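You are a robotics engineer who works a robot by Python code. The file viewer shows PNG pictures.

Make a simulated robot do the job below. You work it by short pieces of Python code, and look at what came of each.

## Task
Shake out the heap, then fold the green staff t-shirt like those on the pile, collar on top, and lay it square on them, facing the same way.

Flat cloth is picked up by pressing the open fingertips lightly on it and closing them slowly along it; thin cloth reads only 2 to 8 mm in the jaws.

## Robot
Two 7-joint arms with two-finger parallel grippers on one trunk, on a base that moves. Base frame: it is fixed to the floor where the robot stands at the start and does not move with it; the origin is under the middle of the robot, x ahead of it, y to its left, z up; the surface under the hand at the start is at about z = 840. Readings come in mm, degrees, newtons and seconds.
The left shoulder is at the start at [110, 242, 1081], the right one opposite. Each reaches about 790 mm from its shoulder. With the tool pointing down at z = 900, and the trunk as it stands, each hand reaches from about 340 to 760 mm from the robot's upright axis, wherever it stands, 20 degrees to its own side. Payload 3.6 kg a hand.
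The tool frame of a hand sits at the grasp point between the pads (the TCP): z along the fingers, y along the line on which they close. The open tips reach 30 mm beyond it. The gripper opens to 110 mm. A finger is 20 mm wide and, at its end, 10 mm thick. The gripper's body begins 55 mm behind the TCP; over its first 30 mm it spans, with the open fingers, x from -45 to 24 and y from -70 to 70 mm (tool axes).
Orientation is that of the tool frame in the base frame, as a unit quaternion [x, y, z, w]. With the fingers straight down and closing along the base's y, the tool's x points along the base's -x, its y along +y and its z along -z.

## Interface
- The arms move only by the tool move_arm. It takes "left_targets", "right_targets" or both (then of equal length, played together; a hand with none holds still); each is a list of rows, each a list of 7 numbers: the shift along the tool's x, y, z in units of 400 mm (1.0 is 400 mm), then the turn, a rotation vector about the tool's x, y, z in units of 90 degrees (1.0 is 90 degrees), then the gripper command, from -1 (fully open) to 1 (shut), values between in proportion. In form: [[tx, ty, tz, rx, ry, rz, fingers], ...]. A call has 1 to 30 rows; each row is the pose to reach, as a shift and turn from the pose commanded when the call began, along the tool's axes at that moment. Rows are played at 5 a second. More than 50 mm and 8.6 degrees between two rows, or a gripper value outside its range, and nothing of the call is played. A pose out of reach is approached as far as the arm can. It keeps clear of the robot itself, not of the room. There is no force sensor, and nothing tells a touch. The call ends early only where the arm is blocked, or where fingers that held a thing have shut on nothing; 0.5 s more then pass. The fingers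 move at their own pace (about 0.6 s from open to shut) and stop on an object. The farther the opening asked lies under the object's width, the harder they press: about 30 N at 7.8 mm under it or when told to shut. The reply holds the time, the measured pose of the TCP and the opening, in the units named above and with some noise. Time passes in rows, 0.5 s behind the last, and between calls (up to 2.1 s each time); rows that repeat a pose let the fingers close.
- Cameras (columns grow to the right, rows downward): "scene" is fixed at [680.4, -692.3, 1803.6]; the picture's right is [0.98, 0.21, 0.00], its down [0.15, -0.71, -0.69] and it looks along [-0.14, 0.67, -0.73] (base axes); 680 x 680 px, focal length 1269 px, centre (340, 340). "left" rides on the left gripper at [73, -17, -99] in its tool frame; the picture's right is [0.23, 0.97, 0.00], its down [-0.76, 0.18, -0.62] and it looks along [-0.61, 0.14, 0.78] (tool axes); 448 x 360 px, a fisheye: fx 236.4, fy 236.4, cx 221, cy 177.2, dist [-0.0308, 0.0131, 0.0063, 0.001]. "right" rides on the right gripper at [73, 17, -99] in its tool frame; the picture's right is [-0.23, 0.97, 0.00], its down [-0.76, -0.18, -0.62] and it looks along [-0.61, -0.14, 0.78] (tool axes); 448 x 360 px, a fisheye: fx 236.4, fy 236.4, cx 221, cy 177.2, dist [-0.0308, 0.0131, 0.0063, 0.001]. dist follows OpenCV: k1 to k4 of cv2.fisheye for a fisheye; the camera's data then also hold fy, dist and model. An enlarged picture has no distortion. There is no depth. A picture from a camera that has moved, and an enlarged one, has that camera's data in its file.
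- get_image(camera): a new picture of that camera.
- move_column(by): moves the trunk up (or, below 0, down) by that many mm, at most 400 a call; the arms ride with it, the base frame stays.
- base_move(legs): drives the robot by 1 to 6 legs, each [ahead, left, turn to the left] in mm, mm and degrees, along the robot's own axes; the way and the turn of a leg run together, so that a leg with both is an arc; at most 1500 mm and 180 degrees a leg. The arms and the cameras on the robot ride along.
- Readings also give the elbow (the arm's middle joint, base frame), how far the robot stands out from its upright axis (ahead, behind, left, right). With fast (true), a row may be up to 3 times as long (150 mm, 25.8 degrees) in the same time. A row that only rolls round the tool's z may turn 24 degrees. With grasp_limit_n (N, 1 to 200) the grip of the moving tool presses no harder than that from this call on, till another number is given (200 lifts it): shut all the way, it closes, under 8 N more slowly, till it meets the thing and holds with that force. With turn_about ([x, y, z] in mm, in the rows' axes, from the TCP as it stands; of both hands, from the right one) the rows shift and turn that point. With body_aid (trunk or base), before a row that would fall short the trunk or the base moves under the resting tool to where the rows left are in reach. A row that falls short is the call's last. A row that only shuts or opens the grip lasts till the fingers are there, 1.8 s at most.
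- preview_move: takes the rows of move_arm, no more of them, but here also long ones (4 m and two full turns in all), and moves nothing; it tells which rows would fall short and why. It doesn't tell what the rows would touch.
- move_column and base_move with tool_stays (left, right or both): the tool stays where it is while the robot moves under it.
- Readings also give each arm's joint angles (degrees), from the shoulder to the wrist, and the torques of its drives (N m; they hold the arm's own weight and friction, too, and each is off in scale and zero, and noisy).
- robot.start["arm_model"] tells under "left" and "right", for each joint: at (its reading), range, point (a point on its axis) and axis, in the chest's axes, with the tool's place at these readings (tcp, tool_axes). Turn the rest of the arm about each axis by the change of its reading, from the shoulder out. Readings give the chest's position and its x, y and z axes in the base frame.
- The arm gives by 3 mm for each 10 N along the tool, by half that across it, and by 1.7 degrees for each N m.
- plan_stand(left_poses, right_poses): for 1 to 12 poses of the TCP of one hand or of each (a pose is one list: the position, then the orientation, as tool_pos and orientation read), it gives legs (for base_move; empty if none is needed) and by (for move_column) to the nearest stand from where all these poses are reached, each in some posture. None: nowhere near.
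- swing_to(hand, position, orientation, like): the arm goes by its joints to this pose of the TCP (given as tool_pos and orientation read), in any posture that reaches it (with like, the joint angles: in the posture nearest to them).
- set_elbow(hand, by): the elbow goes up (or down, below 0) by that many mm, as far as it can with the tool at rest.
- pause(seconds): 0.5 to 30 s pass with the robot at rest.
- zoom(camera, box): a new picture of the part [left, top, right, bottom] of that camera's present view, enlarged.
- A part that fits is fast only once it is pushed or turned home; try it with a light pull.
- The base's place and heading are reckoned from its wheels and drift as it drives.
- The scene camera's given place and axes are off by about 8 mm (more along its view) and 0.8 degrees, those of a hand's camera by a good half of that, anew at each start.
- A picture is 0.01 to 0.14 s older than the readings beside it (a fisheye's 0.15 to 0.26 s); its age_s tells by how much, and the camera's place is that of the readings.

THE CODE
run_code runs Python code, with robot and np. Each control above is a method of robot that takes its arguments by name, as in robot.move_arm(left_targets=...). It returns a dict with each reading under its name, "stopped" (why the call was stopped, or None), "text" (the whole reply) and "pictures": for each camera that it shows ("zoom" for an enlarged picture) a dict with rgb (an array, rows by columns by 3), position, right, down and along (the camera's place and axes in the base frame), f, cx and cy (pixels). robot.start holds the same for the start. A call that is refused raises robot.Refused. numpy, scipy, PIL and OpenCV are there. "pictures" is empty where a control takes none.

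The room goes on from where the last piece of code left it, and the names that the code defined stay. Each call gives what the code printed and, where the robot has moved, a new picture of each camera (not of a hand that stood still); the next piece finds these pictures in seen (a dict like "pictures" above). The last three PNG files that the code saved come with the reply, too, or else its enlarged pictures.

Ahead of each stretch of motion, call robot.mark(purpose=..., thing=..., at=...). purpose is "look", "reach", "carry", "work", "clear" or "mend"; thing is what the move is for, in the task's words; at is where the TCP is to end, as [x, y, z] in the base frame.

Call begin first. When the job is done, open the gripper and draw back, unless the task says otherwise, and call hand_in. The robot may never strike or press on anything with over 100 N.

Request:
begin()

```text
The code runs in /workdir/runs/start0.
clock: 0.0
left_tool_pos: [384.3, 147.1, 1077.1]
left_orientation: [-0.002, 1.0, -0.004, 0.0]
left_finger_gap: 110.0
left_joint angles: [143.3, 41.5, -95.1, 121.7, 162.4, -112.7, 116.8]
left_joint torques: [11.06, -1.64, 5.34, -2.92, 0.02, -0.02, -0.06]
left_elbow: [308.8, 426.9, 1236.9]
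right_tool_pos: [389.5, -134.4, 1169.0]
right_orientation: [0.002, 1.0, -0.004, -0.001]
right_finger_gap: 110.0
right_joint angles: [150.0, 34.7, -90.6, 105.8, -93.6, 130.1, -150.8]
right_joint torques: [10.67, -1.09, 4.27, -3.82, 0.01, 0.05, -0.1]
right_elbow: [302.0, -396.1, 1274.9]
trunk travel left (down, up): [-199.0, 564.0]
robot x, y, heading: [-0.5, 0.5, 0.1]
stands out: [440.0, 270.0, 490.0, 460.0]
chest position: [91.2, -0.0, 1085.9]
chest axes: [[0.9675, 0.0, -0.2527], [0.0, 1.0, 0.0], [0.2527, 0.0, 0.9675]]
at 0 s; pictures: scene, right, left
```

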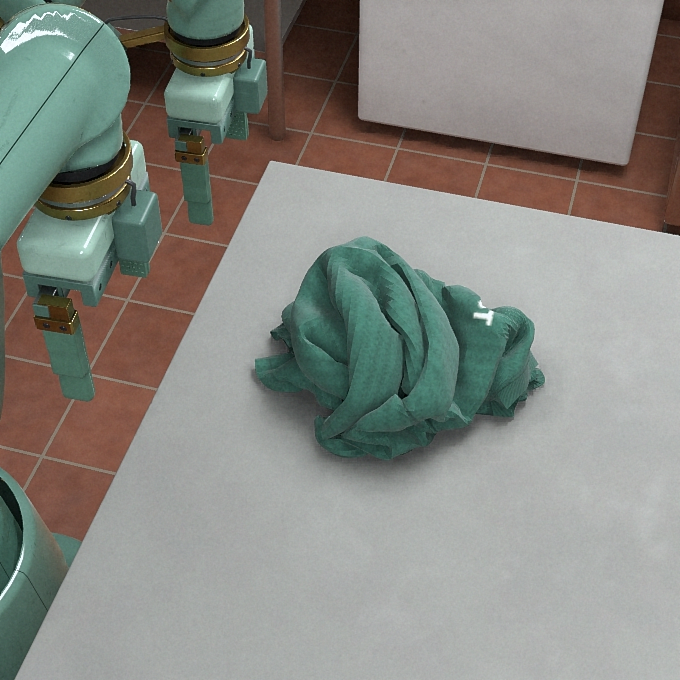

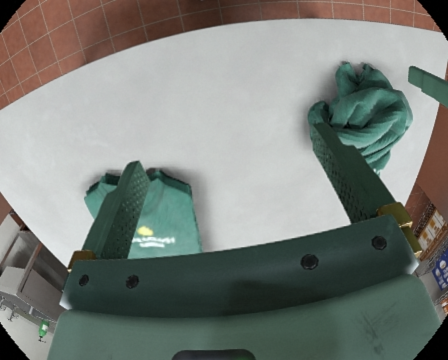

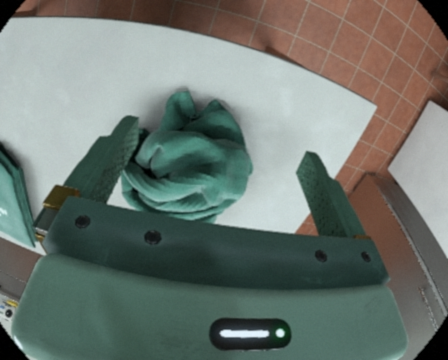

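```python
import numpy as np, cv2, json
from PIL import Image
from scipy.spatial.transform import Rotation as R
print(robot.start.keys())
for k,v in robot.start['pictures'].items():
    print(k,{a:(b if a!='rgb' else b.shape) for a,b in v.items()})
print(robot.start['arm_model'])
print(robot.start['text'])
```

```text
dict_keys(['stopped', 'text', 'clock', 'left_tool_pos', 'left_orientation', 'left_finger_gap', 'left_joint angles', 'left_joint torques', 'left_elbow', 'right_tool_pos', 'right_orientation', 'right_finger_gap', 'right_joint angles', 'right_joint torques', 'right_elbow', 'trunk travel left (down, up)', 'robot x, y, heading', 'stands out', 'chest position', 'chest axes', 'pictures', 'arm_model'])
scene {'position': array([ 680.4, -692.3, 1803.6]), 'right': array([0.9777, 0.21  , 0.    ]), 'down': array([ 0.1529, -0.7121, -0.6852]), 'along': array([-0.1439,  0.6699, -0.7284]), 'f': 1268.9, 'cx': 340.0, 'cy': 340.0, 'age_s': 0.046, 'rgb': (680, 680, 3)}
right {'position': array([ 316.6, -115.4, 1267.9]), 'right': array([ 0.2337,  0.9723, -0.0102]), 'down': array([ 0.7615, -0.1764,  0.6238]), 'along': array([ 0.6047, -0.1536, -0.7816]), 'f': 236.4, 'cx': 221.0, 'cy': 177.2, 'fy': 236.4, 'dist': array([-0.0308,  0.0131,  0.0063,  0.001 ]), 'model': 'fisheye', 'age_s': 0.215, 'rgb': (360, 448, 3)}
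left {'position': array([ 311.7,  130. , 1176.1]), 'right': array([-0.2278,  0.9737, -0.0077]), 'down': array([0.7619, 0.1831, 0.6214]), 'along': array([ 0.6064,  0.1357, -0.7835]), 'f': 236.4, 'cx': 221.0, 'cy': 177.2, 'fy': 236.4, 'dist': array([-0.0308,  0.0131,  0.0063,  0.001 ]), 'model': 'fisheye', 'age_s': 0.256, 'rgb': (360, 448, 3)}
{'left': {'at': [143.3, 41.47, -95.08, 121.7, 162.41, -112.68, 116.83], 'range': [[-66.0, 170.0], [-23.0, 147.0], [-147.0, 147.0], [2.0, 144.0], [-164.0, 164.0], [-164.0, 164.0], [-172.0, 172.0]], 'point': [[19.3, 173.7, 0.1], [19.3, 241.7, 0.1], [61.2, 303.7, 56.4], [172.5, 426.5, 201.6], [205.5, 340.9, 232.0], [236.9, 148.4, 249.5], [250.8, 148.0, 196.3]], 'axis': [[0.0, -1.0, 0.0], [-0.8021, 0.0, 0.5971], [-0.4475, -0.6622, -0.6011], [0.7639, 0.0664, -0.6419], [-0.1604, 0.983, -0.0892], [-0.8744, 0.3921, 0.2859], [-0.2525, 0.007, 0.9676]], 'slides': [False, False, False, False, False, False, False], 'tcp': [284.9, 147.1, 65.6], 'tool_axes': [[-0.9676, -0.0029, -0.2525], [-0.001, 1.0, -0.0075], [0.2525, -0.007, -0.9676]]}, 'right': {'at': [150.01, 34.75, -90.6, 105.83, -93.55, 130.08, -150.76], 'range': [[-66.0, 170.0], [-23.0, 147.0], [-147.0, 147.0], [2.0, 144.0], [-164.0, 164.0], [-164.0, 164.0], [-172.0, 172.0]], 'point': [[19.3, -173.7, 0.1], [19.3, -241.7, 0.1], [57.7, -295.1, 66.8], [155.9, -395.6, 236.5], [185.4, -317.9, 285.8], [218.8, -132.6, 339.8], [232.7, -133.1, 286.6]], 'axis': [[0.0, -1.0, 0.0], [0.8664, 0.0, -0.4994], [0.4103, -0.5699, 0.7119], [-0.8634, 0.0085, 0.5045], [0.1705, 0.946, 0.2758], [-0.2788, 0.7528, -0.5963], [0.2514, -0.0091, -0.9679]], 'slides': [False, False, False, False, False, False, False], 'tcp': [266.6, -134.3, 155.9], 'tool_axes': [[-0.9679, 0.0042, -0.2514], [0.0063, 1.0, -0.0077], [0.2514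, -0.0091, -0.9679]]}}
clock: 0.0
left_tool_pos: [384.3, 147.1, 1077.1]
left_orientation: [-0.002, 1.0, -0.004, 0.0]
left_finger_gap: 110.0
left_joint angles: [143.3, 41.5, -95.1, 121.7, 162.4, -112.7, 116.8]
left_joint torques: [11.06, -1.64, 5.34, -2.92, 0.02, -0.02, -0.06]
left_elbow: [308.8, 426.9, 1236.9]
right_tool_pos: [389.5, -134.4, 1169.0]
right_orientation: [0.002, 1.0, -0.004, -0.001]
right_finger_gap: 110.0
right_joint angles: [150.0, 34.7, -90.6, 105.8, -93.6, 130.1, -150.8]
right_joint torques: [10.67, -1.09, 4.27, -3.82, 0.01, 0.05, -0.1]
right_elbow: [302.0, -396.1, 1274.9]
trunk travel left (down, up): [-199.0, 564.0]
robot x, y, heading: [-0.5, 0.5, 0.1]
stands out: [440.0, 270.0, 490.0, 460.0]
chest position: [91.2, -0.0, 1085.9]
chest axes: [[0.9675, 0.0, -0.2527], [0.0, 1.0, 0.0], [0.2527, 0.0, 0.9675]]
at 0 s; pictures: none, as the robot has not moved
```

```python
def proj(c,P):
    P=np.asarray(P,float); d=P-c['position']
    x=d@c['right']; y=d@c['down']; z=d@c['along']
    if c.get('model')=='fisheye':
        r=np.hypot(x,y)+1e-9; th=np.arctan2(r,z); k=c['dist']
        td=th*(1+k[0]*th**2+k[1]*th**4+k[2]*th**6+k[3]*th**8)
        u=c['cx']+c['f']*td*x/r; v=c['cy']+c.get('fy',c['f'])*td*y/r
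        u=np.where(th>1.45,-1e4,u)
    else:
        u=c['cx']+c['f']*x/z; v=c['cy']+c['f']*y/z
        u=np.where(z<=0,-1e4,u)
    return np.stack([u,v],-1)
def ray(c,u,v):
    a=(u-c['cx'])/c['f']; b=(v-c['cy'])/c.get('fy',c['f'])
    if c.get('model')=='fisheye':
        td=np.hypot(a,b)+1e-12; th=td; k=c['dist']
        for i in range(20):
            f=th*(1+k[0]*th**2+k[1]*th**4+k[2]*th**6+k[3]*th**8)-td
            df=1+3*k[0]*th**2+5*k[1]*th**4+7*k[2]*th**6+9*k[3]*th**8
            th-=f/df
        d=np.sin(th)*(a/td*c['right']+b/td*c['down'])+np.cos(th)*c['along']
    else:
        d=a*c['right']+b*c['down']+c['along']
    return d/np.linalg.norm(d)
def hit(c,u,v,z=840):
    d=ray(c,u,v); t=(z-c['position'][2])/d[2]
    return c['position']+t*d
def tri(*obs):
    A=np.zeros((3,3)); b=np.zeros(3); L=[]
    for c,u,v in obs:
        d=ray(c,u,v); M=np.eye(3)-np.outer(d,d); A+=M; b+=M@c['position']; L.append((M,c['position']))
    p=np.linalg.solve(A,b)
    return p,[float(np.linalg.norm(M@(p-o))) for M,o in L]
def ortho(c,xr=(250,1150),yr=(-800,600),z=840,s=0.7,grid=100,name=None):
    # picture up = +x, picture left = +y
    W=int((yr[1]-yr[0])*s); H=int((xr[1]-xr[0])*s)
    yy=yr[1]-(np.arange(W)+.5)/s; xx=xr[1]-(np.arange(H)+.5)/s
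    Y,X=np.meshgrid(yy,xx); P=np.stack([X,Y,np.full_like(X,z)],-1)
    uv=proj(c,P).astype(np.float32)
    im=cv2.remap(np.ascontiguousarray(c['rgb']),uv[...,0],uv[...,1],cv2.INTER_CUBIC)
    if grid:
        ov=im.copy()
        for x in range(int(np.ceil(xr[0]/grid))*grid,int(xr[1])+1,grid):
            r=int((xr[1]-x)*s); cv2.line(ov,(0,r),(W,r),(255,255,0),1); 
        for y in range(int(np.ceil(yr[0]/grid))*grid,int(yr[1])+1,grid):
            q=int((yr[1]-y)*s); cv2.line(ov,(q,0),(q,H),(255,255,0),1); 
        im=cv2.addWeighted(im,.72,ov,.28,0)
        for x in range(int(np.ceil(xr[0]/grid))*grid,int(xr[1])+1,grid):
            r=int((xr[1]-x)*s); cv2.putText(im,str(x),(2,r-2),0,.4,(255,0,0),1)
        for y in range(int(np.ceil(yr[0]/grid))*grid,int(yr[1])+1,grid):
            q=int((yr[1]-y)*s); cv2.putText(im,str(y),(q+2,12),0,.4,(0,0,255),1)
    if name: Image.fromarray(im).save(name)
    return im
S0=robot.start['pictures']
for k in S0: ortho(S0[k],xr=(250,1350),yr=(-1000,700),s=.6,name=f'o_{k}.png')
```

```text
at 0 s; pictures: o_scene.png, o_right.png, o_left.png
```

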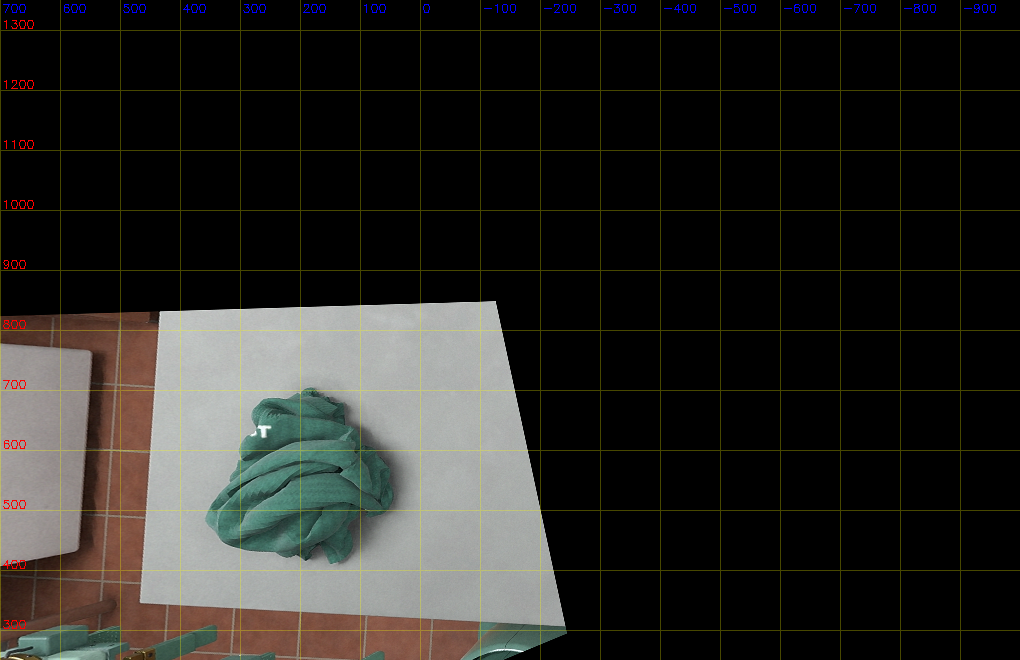

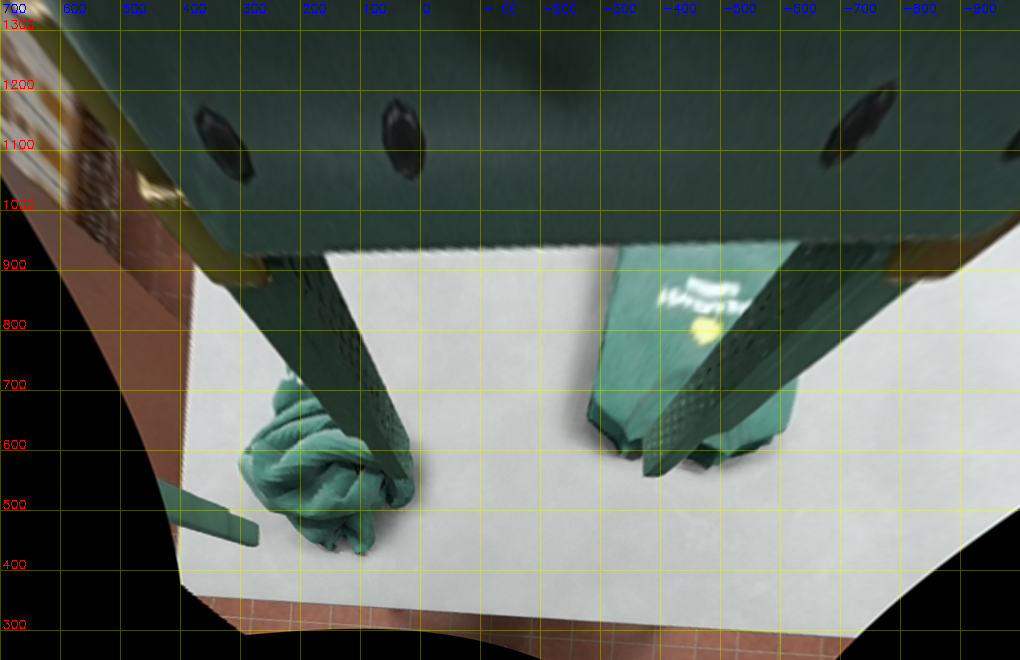

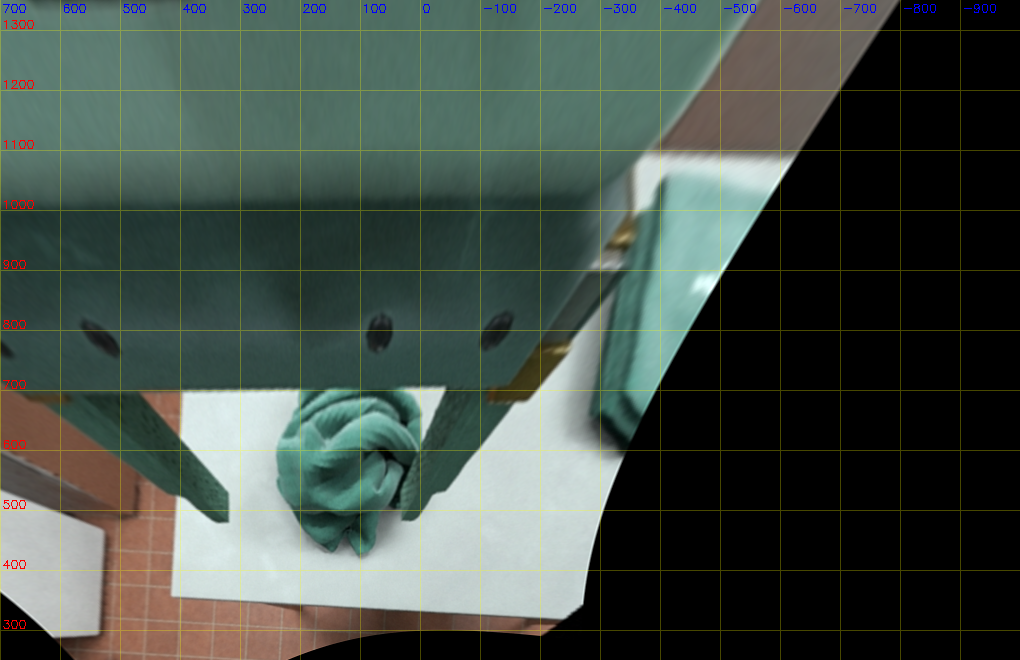

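```python
print(tri((S0['scene'],270.5,161),(S0['left'],376.5,105.5)))
print(hit(S0['scene'],270.5,161),hit(S0['left'],376.5,105.5))
z1=robot.zoom(camera='scene',box=[230,190,570,490])
z2=robot.zoom(camera='right',box=[60,130,240,280])
z3=robot.zoom(camera='left',box=[90,70,280,240])
print({a:(b if a!='rgb' else b.shape) for a,b in z2['pictures']['zoom'].items()})
```

```text
(array([357.69436099, 392.48603129, 884.15451619]), [14.452812379547373, 14.45281237954727])
[346.32744504 465.18343488 840.        ] [355.35121786 413.13840935 840.        ]
{'position': array([ 316.6, -115.4, 1267.9]), 'right': array([ 0.2337,  0.9723, -0.0102]), 'down': array([ 0.7615, -0.1764,  0.6238]), 'along': array([ 0.6047, -0.1536, -0.7816]), 'f': 453.7, 'cx': 408.5, 'cy': 149.1, 'age_s': 0.215, 'rgb': (448, 448, 3)}
at 0 s; pictures: 002_zoom.png, 003_zoom.png, 004_zoom.png
```

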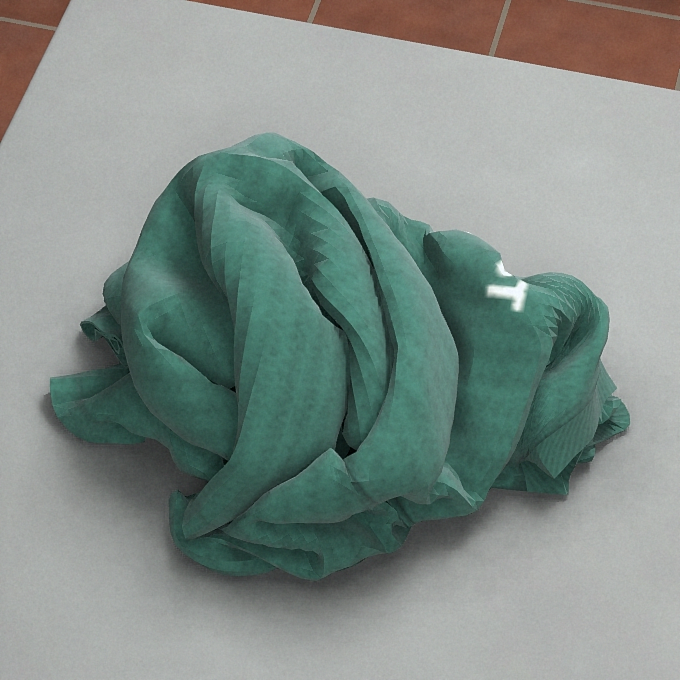

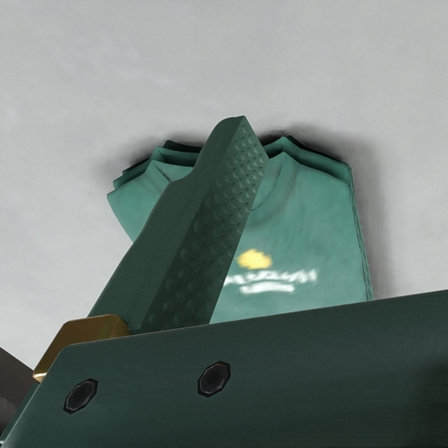

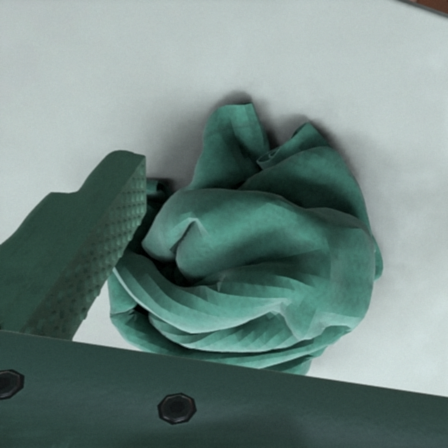

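```python
z1=robot.zoom(camera='scene',box=[430,280,570,430])
z2=robot.zoom(camera='scene',box=[300,350,480,480])
z3=robot.zoom(camera='right',box=[300,50,420,180])
```

```text
at 0 s; pictures: 005_zoom.png, 006_zoom.png, 007_zoom.png
```

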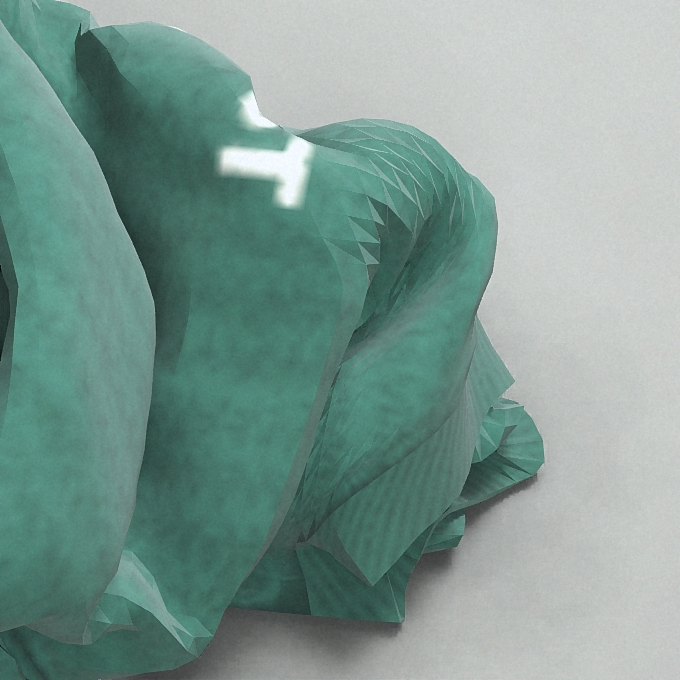

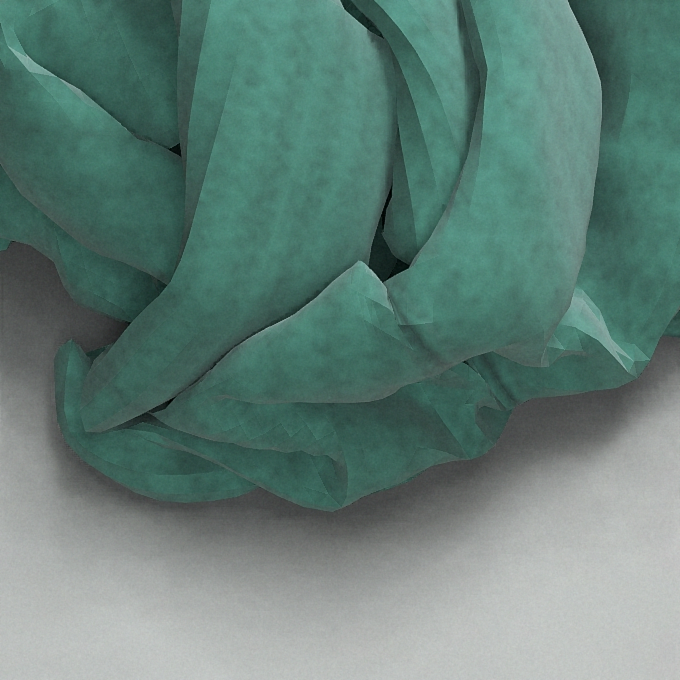

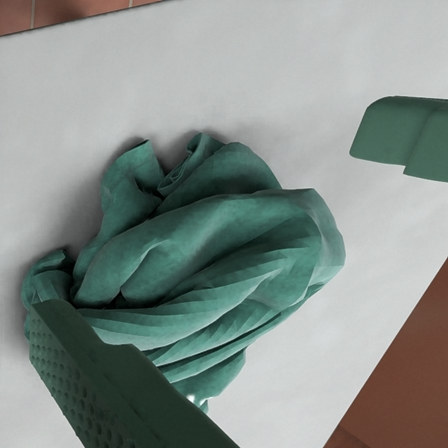

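```python
z4=robot.zoom(camera='scene',box=[240,290,360,410])
z5=robot.zoom(camera='right',box=[125,160,215,260])
z6=robot.zoom(camera='left',box=[0,130,110,260])
```

```text
at 0 s; pictures: 008_zoom.png, 009_zoom.png, 010_zoom.png
```

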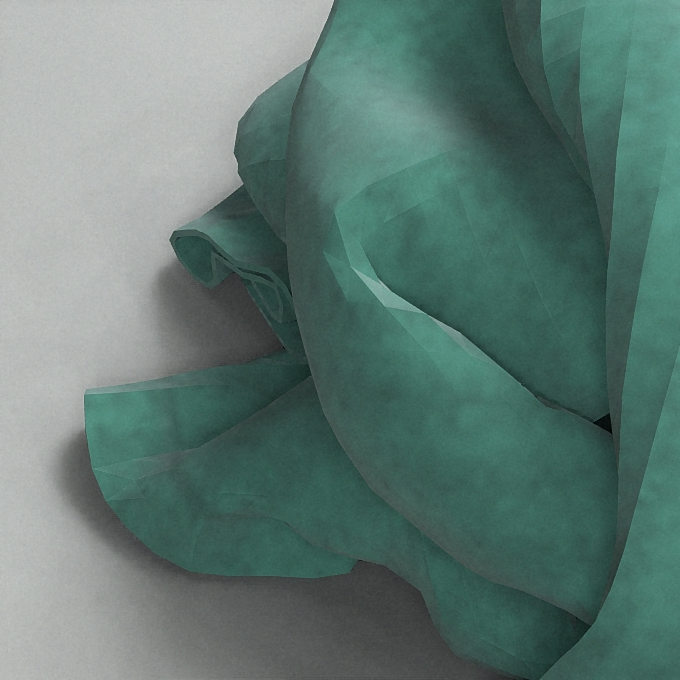

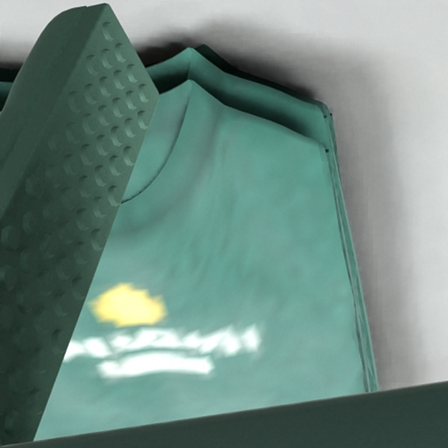

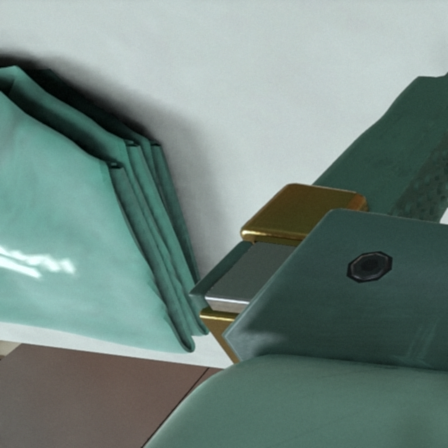

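```python
def pose(r,h):
    return np.array(r[h+'_tool_pos'],float),R.from_quat(r[h+'_orientation'])
zz=robot.zoom(camera='scene',box=[150,130,270,250])['pictures']['zoom']
zy=robot.zoom(camera='scene',box=[10,290,130,410])['pictures']['zoom']
def tips(r,h):
    p,Q=pose(r,h); g=r[h+'_finger_gap']/2
    return np.array([p+Q.apply([x,s*(g+t),30]) for s in(-1,1) for t in (0,10) for x in(-10,10)])
for h,c in(('left',zz),('right',zy)):
    im=c['rgb'].copy()
    T=tips(robot.start,h); uv=proj(c,T)
    for i,(u,v) in enumerate(uv):
        cv2.circle(im,(int(u),int(v)),3,(255,0,0),-1); cv2.putText(im,str(i),(int(u)+3,int(v)),0,.4,(255,255,0),1)
    print(np.round(T),np.round(uv))
    Image.fromarray(im).save(f'cal_{h}.png')
```

```text
[[ 395.   92. 1048.]
 [ 375.   92. 1048.]
 [ 395.   82. 1048.]
 [ 375.   82. 1048.]
 [ 394.  202. 1047.]
 [ 374.  202. 1047.]
 [ 394.  212. 1047.]
 [ 374.  212. 1047.]] [[338. 649.]
 [214. 631.]
 [320. 691.]
 [195. 673.]
 [521. 213.]
 [404. 197.]
 [536. 176.]
 [420. 161.]]
[[ 399. -190. 1139.]
 [ 379. -190. 1139.]
 [ 399. -200. 1140.]
 [ 379. -200. 1140.]
 [ 400.  -80. 1139.]
 [ 380.  -80. 1139.]
 [ 400.  -70. 1138.]
 [ 380.  -70. 1139.]] [[456. 736.]
 [298. 708.]
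 [426. 799.]
 [267. 771.]
 [749. 103.]
 [603.  79.]
 [773.  50.]
 [628.  27.]]
at 0 s; pictures: cal_left.png, cal_right.png
```

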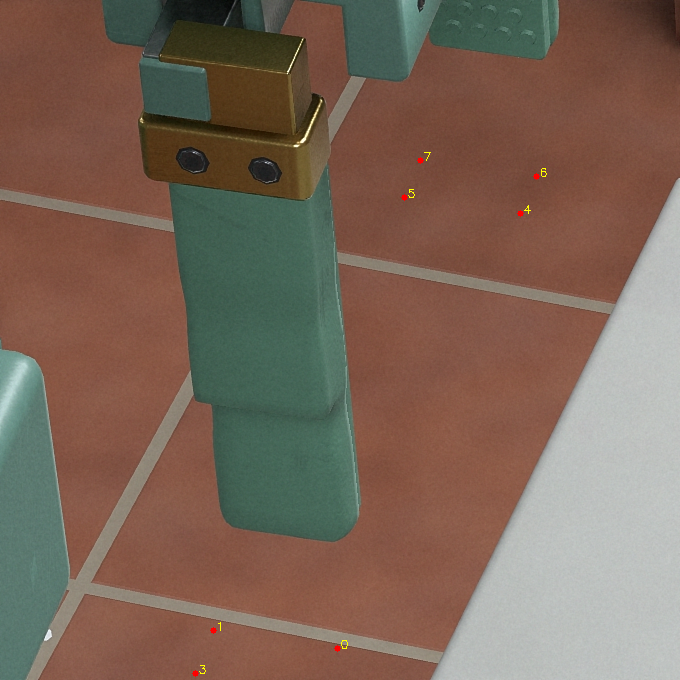

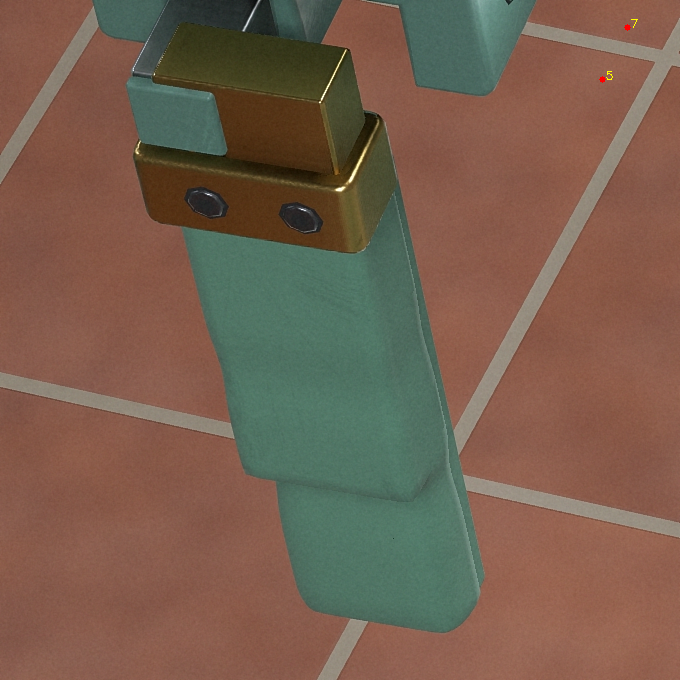

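```python
from scipy.optimize import least_squares
TL=tips(robot.start,'left'); TR=tips(robot.start,'right')
cal_obs=[(zz,TL[2],(345,543)),(zz,TL[3],(222,527)),(zz,TL[4],(548,60)),(zz,TL[5],(430,43)),(zy,TR[2],(462,637)),(zy,TR[3],(305,610))]
def adj(c,x):
    c=dict(c); Q=R.from_rotvec(np.radians(x[:3]))
    for k in('right','down','along'): c[k]=Q.apply(c[k])
    c['position']=c['position']+x[3:6]; return c
def res(x):
    r=[]
    for c,P,uv in cal_obs:
        cc=adj(c,x); d=np.linalg.norm(P-cc['position'])
        r+=list((proj(cc,P)-uv)/c['f']*d/3.0)
    pc=hit(S0['left'],376.5,105.5,840+x[6])
    r+=list((proj(adj(S0['scene'],x),pc)-(270.5,161))/1269*1500/5)
    r+=list(x[:3]/.6)+list(x[3:6]/7)+[x[6]/4]
    return np.array(r)
o=least_squares(res,np.zeros(7)); SX=o.x; print(np.round(SX,2),np.round(o.fun,1))
def sc(c): return adj(c,SX)
print(hit(sc(S0['scene']),270.5,161))
c5=z5['pictures']['zoom']; c6=z6['pictures']['zoom']; c2=z2
# pile's top near-left shoulder corner, neck point
print('shoulder',tri((c5,326,151),(c6,112,166)))
print('neck',tri((c5,191,81),(c6,1,90)))
print('low corner',hit(c5,331,115,850),hit(c6,157,146,845))
print('far left top',[hit(c6,190,349,z) for z in(860,880,900)],hit(c6,207,334,845))
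c1=sc(z1['pictures']['zoom'])
for z in (850,870,890): print(z,hit(c1,400,510,z),hit(c1,372,585,z),hit(c1,513,380,z),hit(c1,403,622,z),hit(c1,545,472,z))
ortho(sc(S0['scene']),xr=(350,800),yr=(-100,400),z=860,s=1.8,grid=50,name='a.png');
```

```text
[-0.97 -0.11  0.08 -1.22 -3.57 -3.16  0.69] [ 0.1 -0.2  0.  -0.3 -0.1  0.1 -0.   0.2 -0.1  0.1 -0.1  0.   0.1  0.6
 -1.6 -0.2  0.1 -0.2 -0.5 -0.5  0.2]
[353.25467504 417.75900612 840.        ]
shoulder (array([ 644.76404918, -269.78707267,  888.78673273]), [1.431988116281617, 1.431988116281923])
neck (array([ 592.54079498, -328.5621572 ,  876.77164456]), [0.06896909732763339, 0.06896909732750042])
low corner [ 653.71695094 -273.75588445  850.        ] [ 656.98416593 -277.7015486   845.        ]
far left top [array([1004.3376937, -370.9780719,  860.       ]), array([ 960.51373333, -339.28062983,  880.        ]), array([ 916.68977296, -307.58318776,  900.        ])] [ 989.87331569 -356.91578738  845.        ]
850 [674.78051032 116.27861429 850.        ] [671.48504478  94.3154043  850.        ] [694.50443848 158.5292789  850.        ] [679.1525075   85.65258435 850.        ] [704.14683989 133.54143138 850.        ]
870 [674.8731533   99.18863323 870.        ] [671.64703356  77.68759055 870.        ] [694.1820349 140.5502258 870.       ] [679.15315144  69.20706053 870.        ] [703.62153324 116.08819241 870.        ]
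890 [674.96579628  82.09865217 890.        ] [671.80902234  61.05977679 890.        ] [693.85963133 122.57117271 890.        ] [679.15379538  52.76153671 890.        ] [703.0962266   98.63495345 890.        ]
at 0 s; pictures: a.png
```

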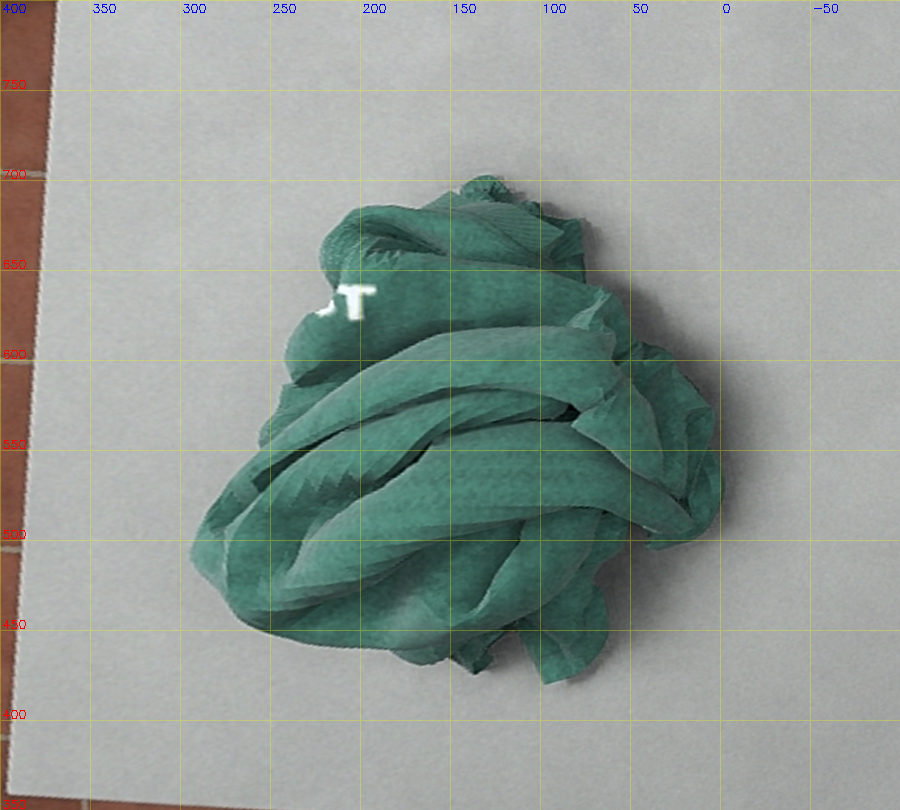

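```python
s=sc(S0['scene'])
for z in (100,200,300): print('disc',z,hit(s,82,545,z))
for z in (500,600,700,800): print('body',z,hit(s,68,565,z),hit(s,25,490,z))
print('edge',hit(s,15,679),hit(s,270.5,161),hit(s,679,236))
def ori(pitch=0,yaw=0,roll=0):
    # fingers down; pitch>0 tilts the tips forward (+x); yaw about base z; roll about tool z
    return R.from_euler('z',yaw,degrees=True)*R.from_euler('y',-pitch,degrees=True)*R.from_quat([0,1,0,0])*R.from_euler('z',roll,degrees=True)
print(ori(45).apply([0,0,1]))
for pitch in (0,30,45,60):
  for x in (750,850,950):
    r=robot.plan_stand(left_poses=[[x,200,865]+list(ori(pitch).as_quat())])
    print(pitch,x,{k:v for k,v in r.items() if k in('legs','by')})
for x in (850,950):
    r=robot.plan_stand(left_poses=[[x,150,1240]+list(ori(90).as_quat())])
    print(x,r['text'])
robot.zoom(camera='scene',box=[0,440,240,680]);robot.zoom(camera='right',box=[0,60,130,360]);robot.zoom(camera='left',box=[300,100,448,360]);
```

```text
disc 100 [ 43.57057816 301.34542694 100.        ]
disc 200 [ 80.94978523 242.7007233  200.        ]
disc 300 [118.32899229 184.05601965 300.        ]
body 500 [186.45464571  36.5714614  500.        ] [ 95.33721756 128.69846809 500.        ]
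body 600 [224.34389089 -19.75133157 600.        ] [140.23310196  65.29140253 600.        ]
body 700 [262.23313607 -76.07412454 700.        ] [185.12898636   1.88433698 700.        ]
body 800 [ 300.12238125 -132.39691751  800.        ] [230.02487076 -61.52272858 800.        ]
edge [ 311.09487489 -267.58329884  840.        ] [353.25467504 417.75900612 840.        ] [826.3435137  387.70832764 840.        ]
[ 0.70710678  0.         -0.70710678]
0 750 {'legs': [[225.0, 0.0, 0.0]], 'by': 100.0}
0 850 {'legs': [[225.0, 0.0, 0.0], [0.0, 0.0, -30.0]], 'by': 100.0}
0 950 {'legs': [[225.0, 75.0, 0.0], [0.0, 0.0, -60.0]], 'by': 100.0}
30 750 {'legs': [[75.0, 0.0, 0.0]], 'by': 0.0}
30 850 {'legs': [[75.0, 0.0, 0.0], [0.0, 0.0, -30.0]], 'by': 0.0}
30 950 {'legs': [[225.0, 0.0, 0.0], [0.0, 0.0, -30.0]], 'by': 100.0}
45 750 {'legs': [], 'by': -100.0}
45 850 {'legs': [[75.0, 0.0, 0.0], [0.0, 0.0, -15.0]], 'by': 0.0}
45 950 {'legs': [[225.0, 0.0, 0.0], [0.0, 0.0, -30.0]], 'by': 100.0}
60 750 {'legs': [], 'by': -100.0}
60 850 {'legs': [[0.0, 0.0, -15.0]], 'by': -100.0}
60 950 {'legs': [[225.0, 0.0, 0.0], [0.0, 0.0, -15.0]], 'by': 100.0}
850 legs: [[75.0, 0.0, 0.0], [0.0, 0.0, -15.0]]
by: 0.0
950 legs: [[225.0, 0.0, 0.0]]
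by: 100.0
at 0 s; pictures: scene, 027_zoom.png, 028_zoom.png, 029_zoom.png
```

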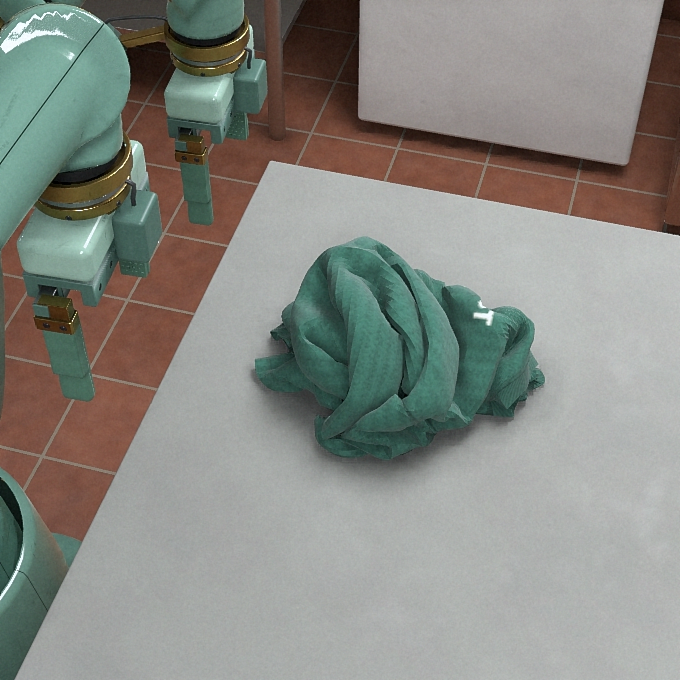

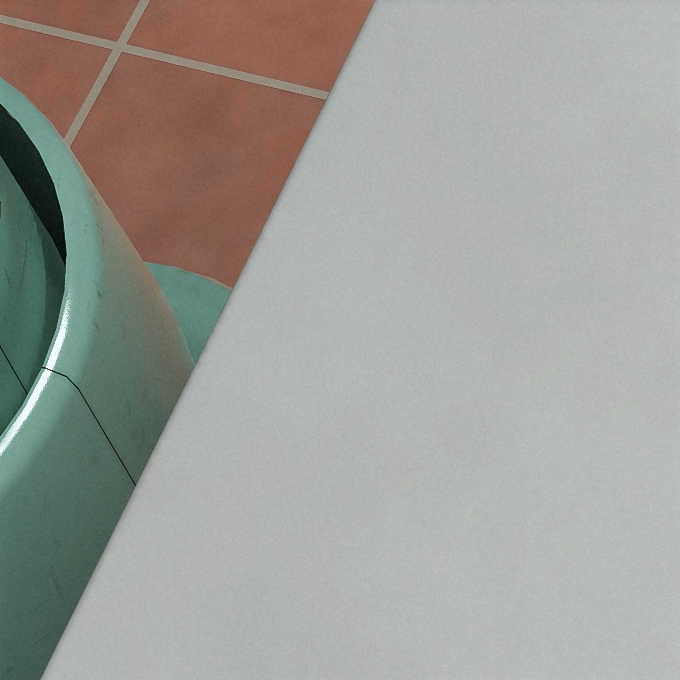

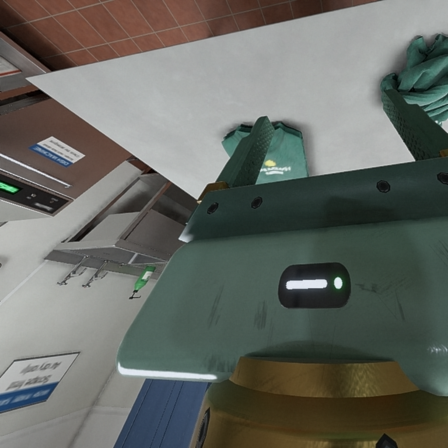

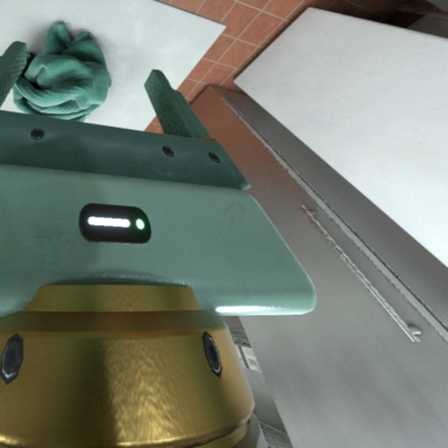

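```python
za=robot.zoom(camera='right',box=[0,60,130,360])['pictures']['zoom']
print('near right',hit(za,26,78),'right edge',hit(za,190,198))
print('far edge',hit(c6,1,320),hit(c6,225,368))
zb=robot.zoom(camera='right',box=[70,140,220,270])['pictures']['zoom']
a=ortho(zb,xr=(500,1050),yr=(-700,-200),z=880,s=1.3,grid=50)
b=ortho(c6,xr=(500,1050),yr=(-700,-200),z=880,s=1.3,grid=50)
Image.fromarray(np.hstack([a,b])).save('a.png')
print(hit(s,360,120,50),hit(s,277,138,0))
```

```text
near right [  270.72195217 -1007.89543783   840.        ] right edge [ 1003.14992119 -1094.16359535   840.        ]
far edge [1028.25878525 -614.28761776  840.        ] [1094.42083709 -374.6235708   840.        ]
[ 244.08938248 1511.68043442   50.        ] [6.26722688e+01 1.47233728e+03 2.27373675e-13]
at 0 s; pictures: a.png
```

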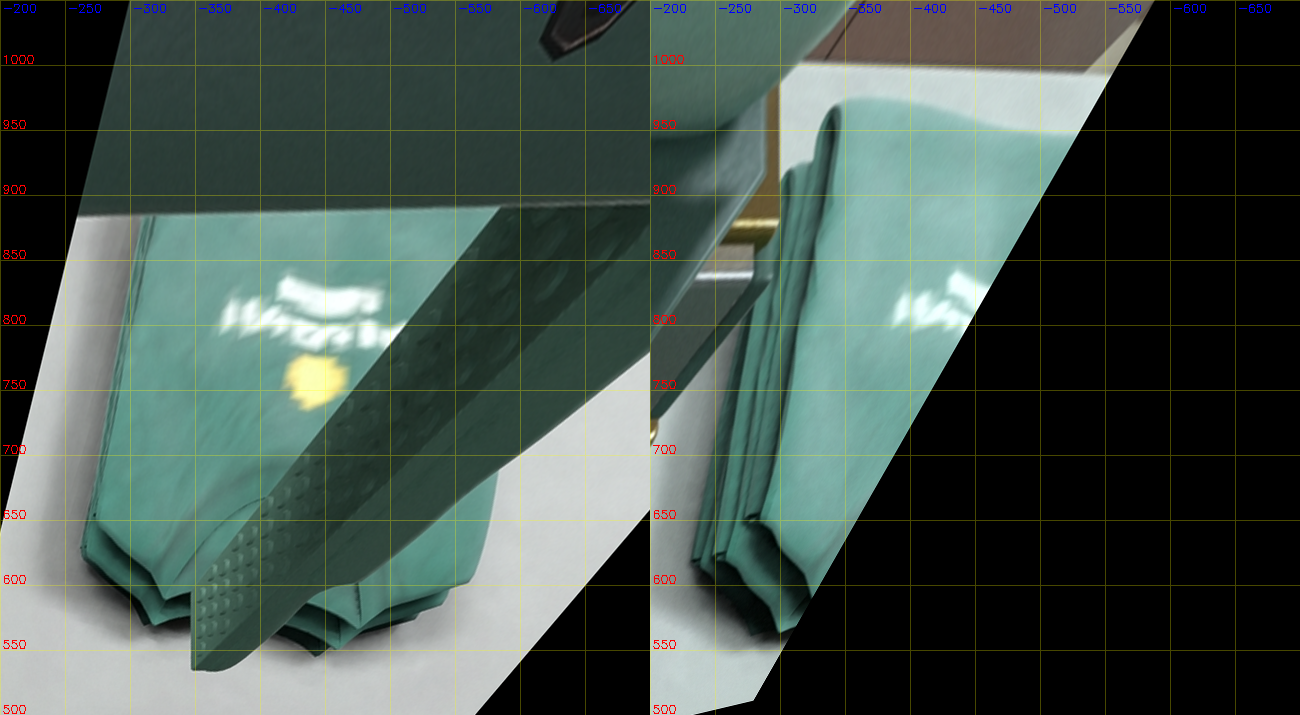

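```python
from scipy.interpolate import PchipInterpolator
from scipy.spatial.transform import Slerp
last=robot.start
CMD={h:[*pose(last,h),110.0] for h in('left','right')}
def sync(r,hands=('left','right')):
    global last; last=r
    for h in hands: CMD[h][0],CMD[h][1]=pose(r,h)
def show(r):
    print('t',r['clock'],'stopped:',r['stopped'],'base',r['robot x, y, heading'],'chest',r['chest position'],'trunk',r['trunk travel left (down, up)'],'out',r['stands out'])
    for h in('left','right'):
        p,Q=pose(r,h); print(' ',h,p,'z',np.round(Q.apply([0,0,1]),2),'y',np.round(Q.apply([0,1,0]),2),'gap',r[h+'_finger_gap'],'j',r[h+'_joint angles'],'el',r[h+'_elbow'])
def path(W,step=42,ang=7.8,ease=True,start=None,smooth=True,nmin=1):
    # W: hand -> list of (pos|None, Rot|None, gap|None); equal lengths
    D={}; start=start or CMD
    for h,w in W.items():
        P=[np.array(start[h][0],float)];Q=[start[h][1]];G=[start[h][2]]
        for p,q,g in w:
            P.append(P[-1] if p is None else np.array(p,float)); Q.append(Q[-1] if q is None else q); G.append(G[-1] if g is None else g)
        D[h]=(np.array(P),R.concatenate(Q),np.array(G,float))
    n=len(P)
    seg=np.zeros(n-1)+1e-3
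    for h,(P,Q,G) in D.items():
        seg=np.maximum(seg,np.linalg.norm(np.diff(P,axis=0),axis=1)/step)
        seg=np.maximum(seg,np.degrees((Q[:-1].inv()*Q[1:]).magnitude())/ang)
    k=np.r_[0,np.cumsum(seg)]; t=np.linspace(0,k[-1],800); t[-1]=k[-1]; F={}; cost=np.zeros(799)+1e-7
    for h,(P,Q,G) in D.items():
        f=PchipInterpolator(k,P) if (smooth and n>2) else (lambda tt,P=P:np.stack([np.interp(tt,k,P[:,i]) for i in range(3)],-1))
        sl=Slerp(k,Q); F[h]=(f,sl,G); pp=f(t); qq=sl(t)
        cost=np.maximum(cost,np.maximum(np.linalg.norm(np.diff(pp,axis=0),axis=1)/step,np.degrees((qq[:-1].inv()*qq[1:]).magnitude())/ang))
    C=np.r_[0,np.cumsum(cost)]; T=C[-1]
    if ease and T>2.0:
        m=int(np.ceil(T-1.0))+2; w=np.r_[.5,np.ones(m-2),.5]
    else: w=np.ones(max(1,int(np.ceil(T))))
    if len(w)<nmin: w=np.ones(nmin)
    ts=np.clip(np.interp(np.cumsum(w)/w.sum()*T,C,t),0,k[-1])
    return {h:[(f(x),sl(x),float(np.interp(x,k,G))) for x in ts] for h,(f,sl,G) in F.items()}
def torows(h,L):
    p0,Q0,_=CMD[h]
    return [[*map(float,Q0.inv().apply(np.array(p)-p0)/400),*map(float,(Q0.inv()*q).as_rotvec()/(np.pi/2)),float(np.clip(1-g/55,-1,1))] for p,q,g in L]
def play(PL,**kw):
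    global last
    n=len(next(iter(PL.values())))
    for i in range(0,n,30):
        r=robot.move_arm(**{h+'_targets':torows(h,L[i:i+30]) for h,L in PL.items()},**kw); last=r
        for h,L in PL.items():
            p,q,g=L[i:i+30][-1]; CMD[h]=[np.array(p,float),q,g]
        bad=[h for h in PL if np.linalg.norm(pose(r,h)[0]-CMD[h][0])>15]
        if r['stopped'] or bad:
            print('!!',r['stopped'],bad,r['text'][:600]); sync(r,list(PL)); break
    return r
def prev(PL):
    n=len(next(iter(PL.values()))); idx=np.unique(np.linspace(0,n-1,min(n,30)).round().astype(int))
    r=robot.preview_move(**{h+'_targets':torows(h,[L[i] for i in idx]) for h,L in PL.items()})
    print(n,'rows:',r['text']); return r
def cat(*Ps):
    return {h:sum([P[h] for P in Ps],[]) for h in Ps[0]}
def endof(PL):
    s=dict(CMD); s.update({h:list(L[-1]) for h,L in PL.items()}); return s
PL=path({'left':[([560,135,1060],ori(8),90),([660,125,990],ori(15),70),([675,120,880],ori(15),70)]})
prev(PL)
PL=path({'left':[([560,135,1060],ori(8,45),90),([660,125,990],ori(15,90),70),([675,120,880],ori(15,90),70)]})
prev(PL)
PL=path({'left':[([560,135,1060],ori(10,0,45),90),([660,125,990],ori(20,0,90),70),([675,120,880],ori(20,0,90),70)]})
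prev(PL);
```

```text
11 rows: every row is in reach
16 rows: every row is in reach
16 rows: every row is in reach
at 0 s; pictures: scene
```

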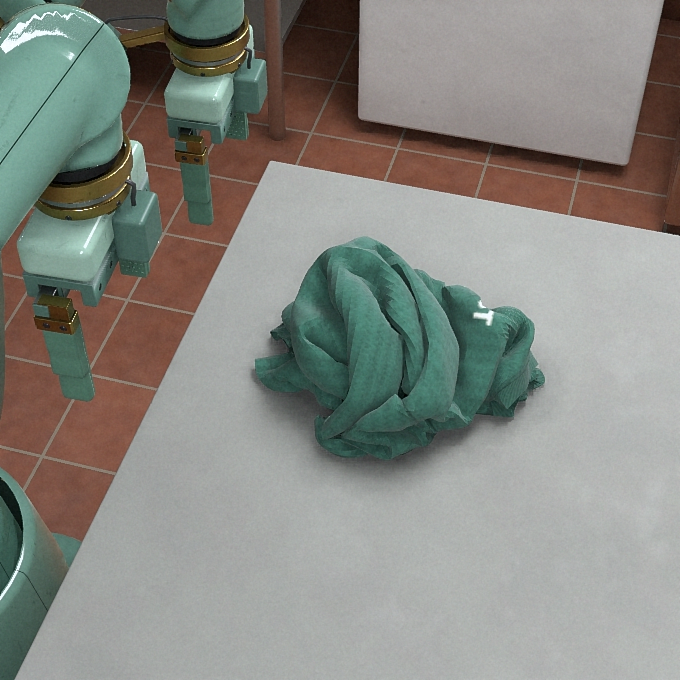

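```python
robot.mark(purpose='reach',thing='green staff t-shirt (heap), collar',at=[675,120,875])
PL=path({'left':[([560,135,1060],ori(5,0,-45),90),([660,125,990],ori(10,0,-90),80)]})
prev(PL)
print(PL['left'][-1][1].apply([1,0,0]))
r=play(PL); show(r)
zl=robot.zoom(camera='left',box=[120,20,320,220])['pictures']['zoom']
```

```text
13 rows: every row is in reach
[-1.64798730e-16 -1.00000000e+00 -2.77555756e-17]
t 4.0 stopped: None base [-0.5, 0.5, 0.1] chest [91.3, -0.0, 1085.9] trunk [-199.0, 564.0] out [710.0, 270.0, 380.0, 460.0]
  left [659.2 124.7 990.6] z [ 0.17 -0.   -0.99] y [-0.99  0.   -0.17] gap 79.0 j [129.2, 15.3, -117.0, 65.0, 140.0, -90.7, 160.1] el [394.9, 299.1, 1197.0]
  right [ 389.7 -134.6 1169.2] z [-0.   -0.01 -1.  ] y [ 0.    1.   -0.01] gap 110.0 j [150.0, 34.7, -90.6, 105.8, -93.6, 130.1, -150.8] el [302.3, -396.0, 1276.0]
at 4 s; pictures: scene, left, 039_zoom.png
```

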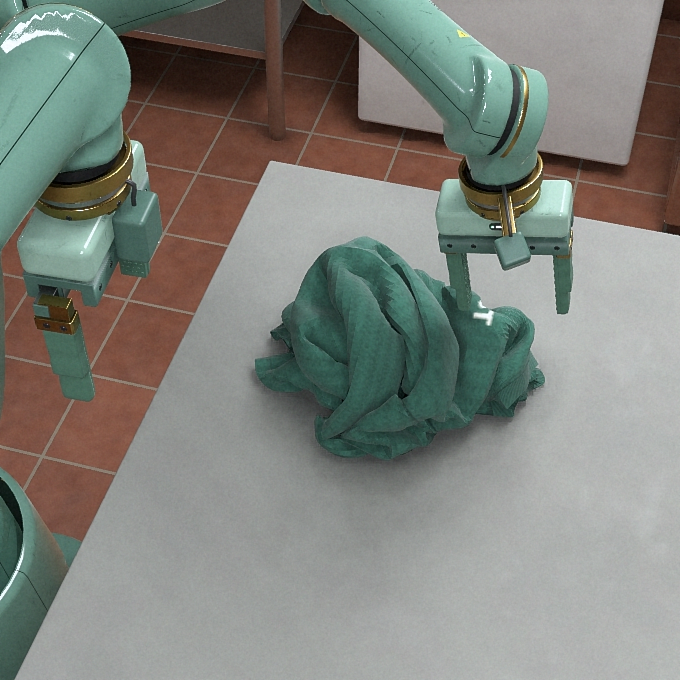

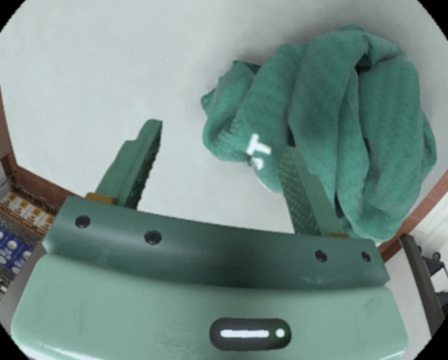

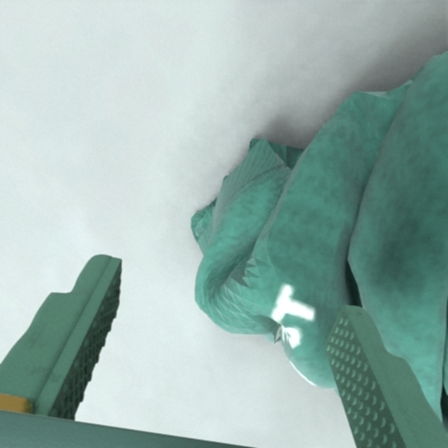

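```python
zl2=robot.zoom(camera='left',box=[190,50,280,140])['pictures']['zoom']
print('T foot',tri((c1,220,161),(zl,313,316)))
print('T bar end',tri((c1,290,207),(zl,290,286)))
print('rib corner',tri((c1,372,585),(zl,264,141)))
print('rib corner2',tri((c1,513,380),(zl,226,177)))
print('low corner',tri((c1,403,622),(zl,252,140)))
Image.fromarray(cv2.resize(zl2['rgb'],None,fx=2,fy=2,interpolation=cv2.INTER_CUBIC)).save('a.png')
```

```text
T foot (array([626.77556555, 139.41983262, 924.64157537]), [0.06777821159095894, 0.06777821159110041])
T bar end (array([642.35026222, 126.83521468, 927.6142698 ]), [0.5889543719692171, 0.5889543719690187])
rib corner (array([671.71358444,  86.77468702, 859.09738574]), [0.1559292545237573, 0.15592925452383144])
rib corner2 (array([686.70657183,  95.00608923, 918.44670587]), [6.8405177541646776, 6.840517754164584])
low corner (array([679.11298451,  90.22141607, 844.43406381]), [0.03981488617109509, 0.03981488617098087])
at 4 s; pictures: a.png
```

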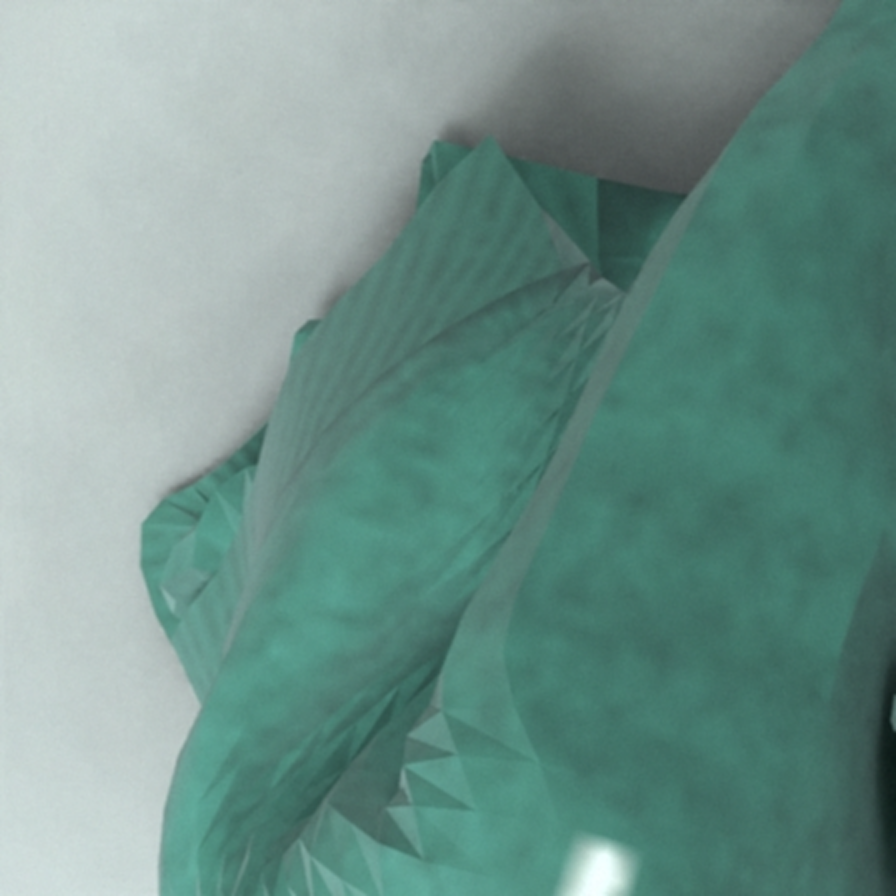

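```python
robot.mark(purpose='reach',thing='green staff t-shirt, side of the collar',at=[677,98,873])
q=ori(2,0,-90)
PL=path({'left':[([680,100,935],q,50),([677,98,873],q,50)]},step=30)
prev(PL)
r=play(PL); show(r)
zl=robot.zoom(camera='left',box=[140,60,300,220])['pictures']['zoom']
zs=robot.zoom(camera='scene',box=[440,300,600,460])['pictures']['zoom']
```

```text
6 rows: every row is in reach
t 5.6 stopped: None base [-0.5, 0.5, 0.1] chest [90.5, -0.2, 1086.3] trunk [-199.0, 564.0] out [730.0, 270.0, 320.0, 460.0]
  left [676.4  97.8 879.3] z [ 0.03  0.   -1.  ] y [-1.    0.   -0.03] gap 50.7 j [112.6, 4.3, -116.0, 43.4, 140.9, -92.8, 152.8] el [421.9, 239.0, 1113.0]
  right [ 388.8 -134.9 1169.2] z [-0.   -0.01 -1.  ] y [ 0.    1.   -0.01] gap 110.0 j [149.9, 34.8, -90.6, 105.8, -93.6, 130.1, -150.8] el [302.3, -396.0, 1276.0]
at 6 s; pictures: scene, left, 044_zoom.png, 045_zoom.png
```

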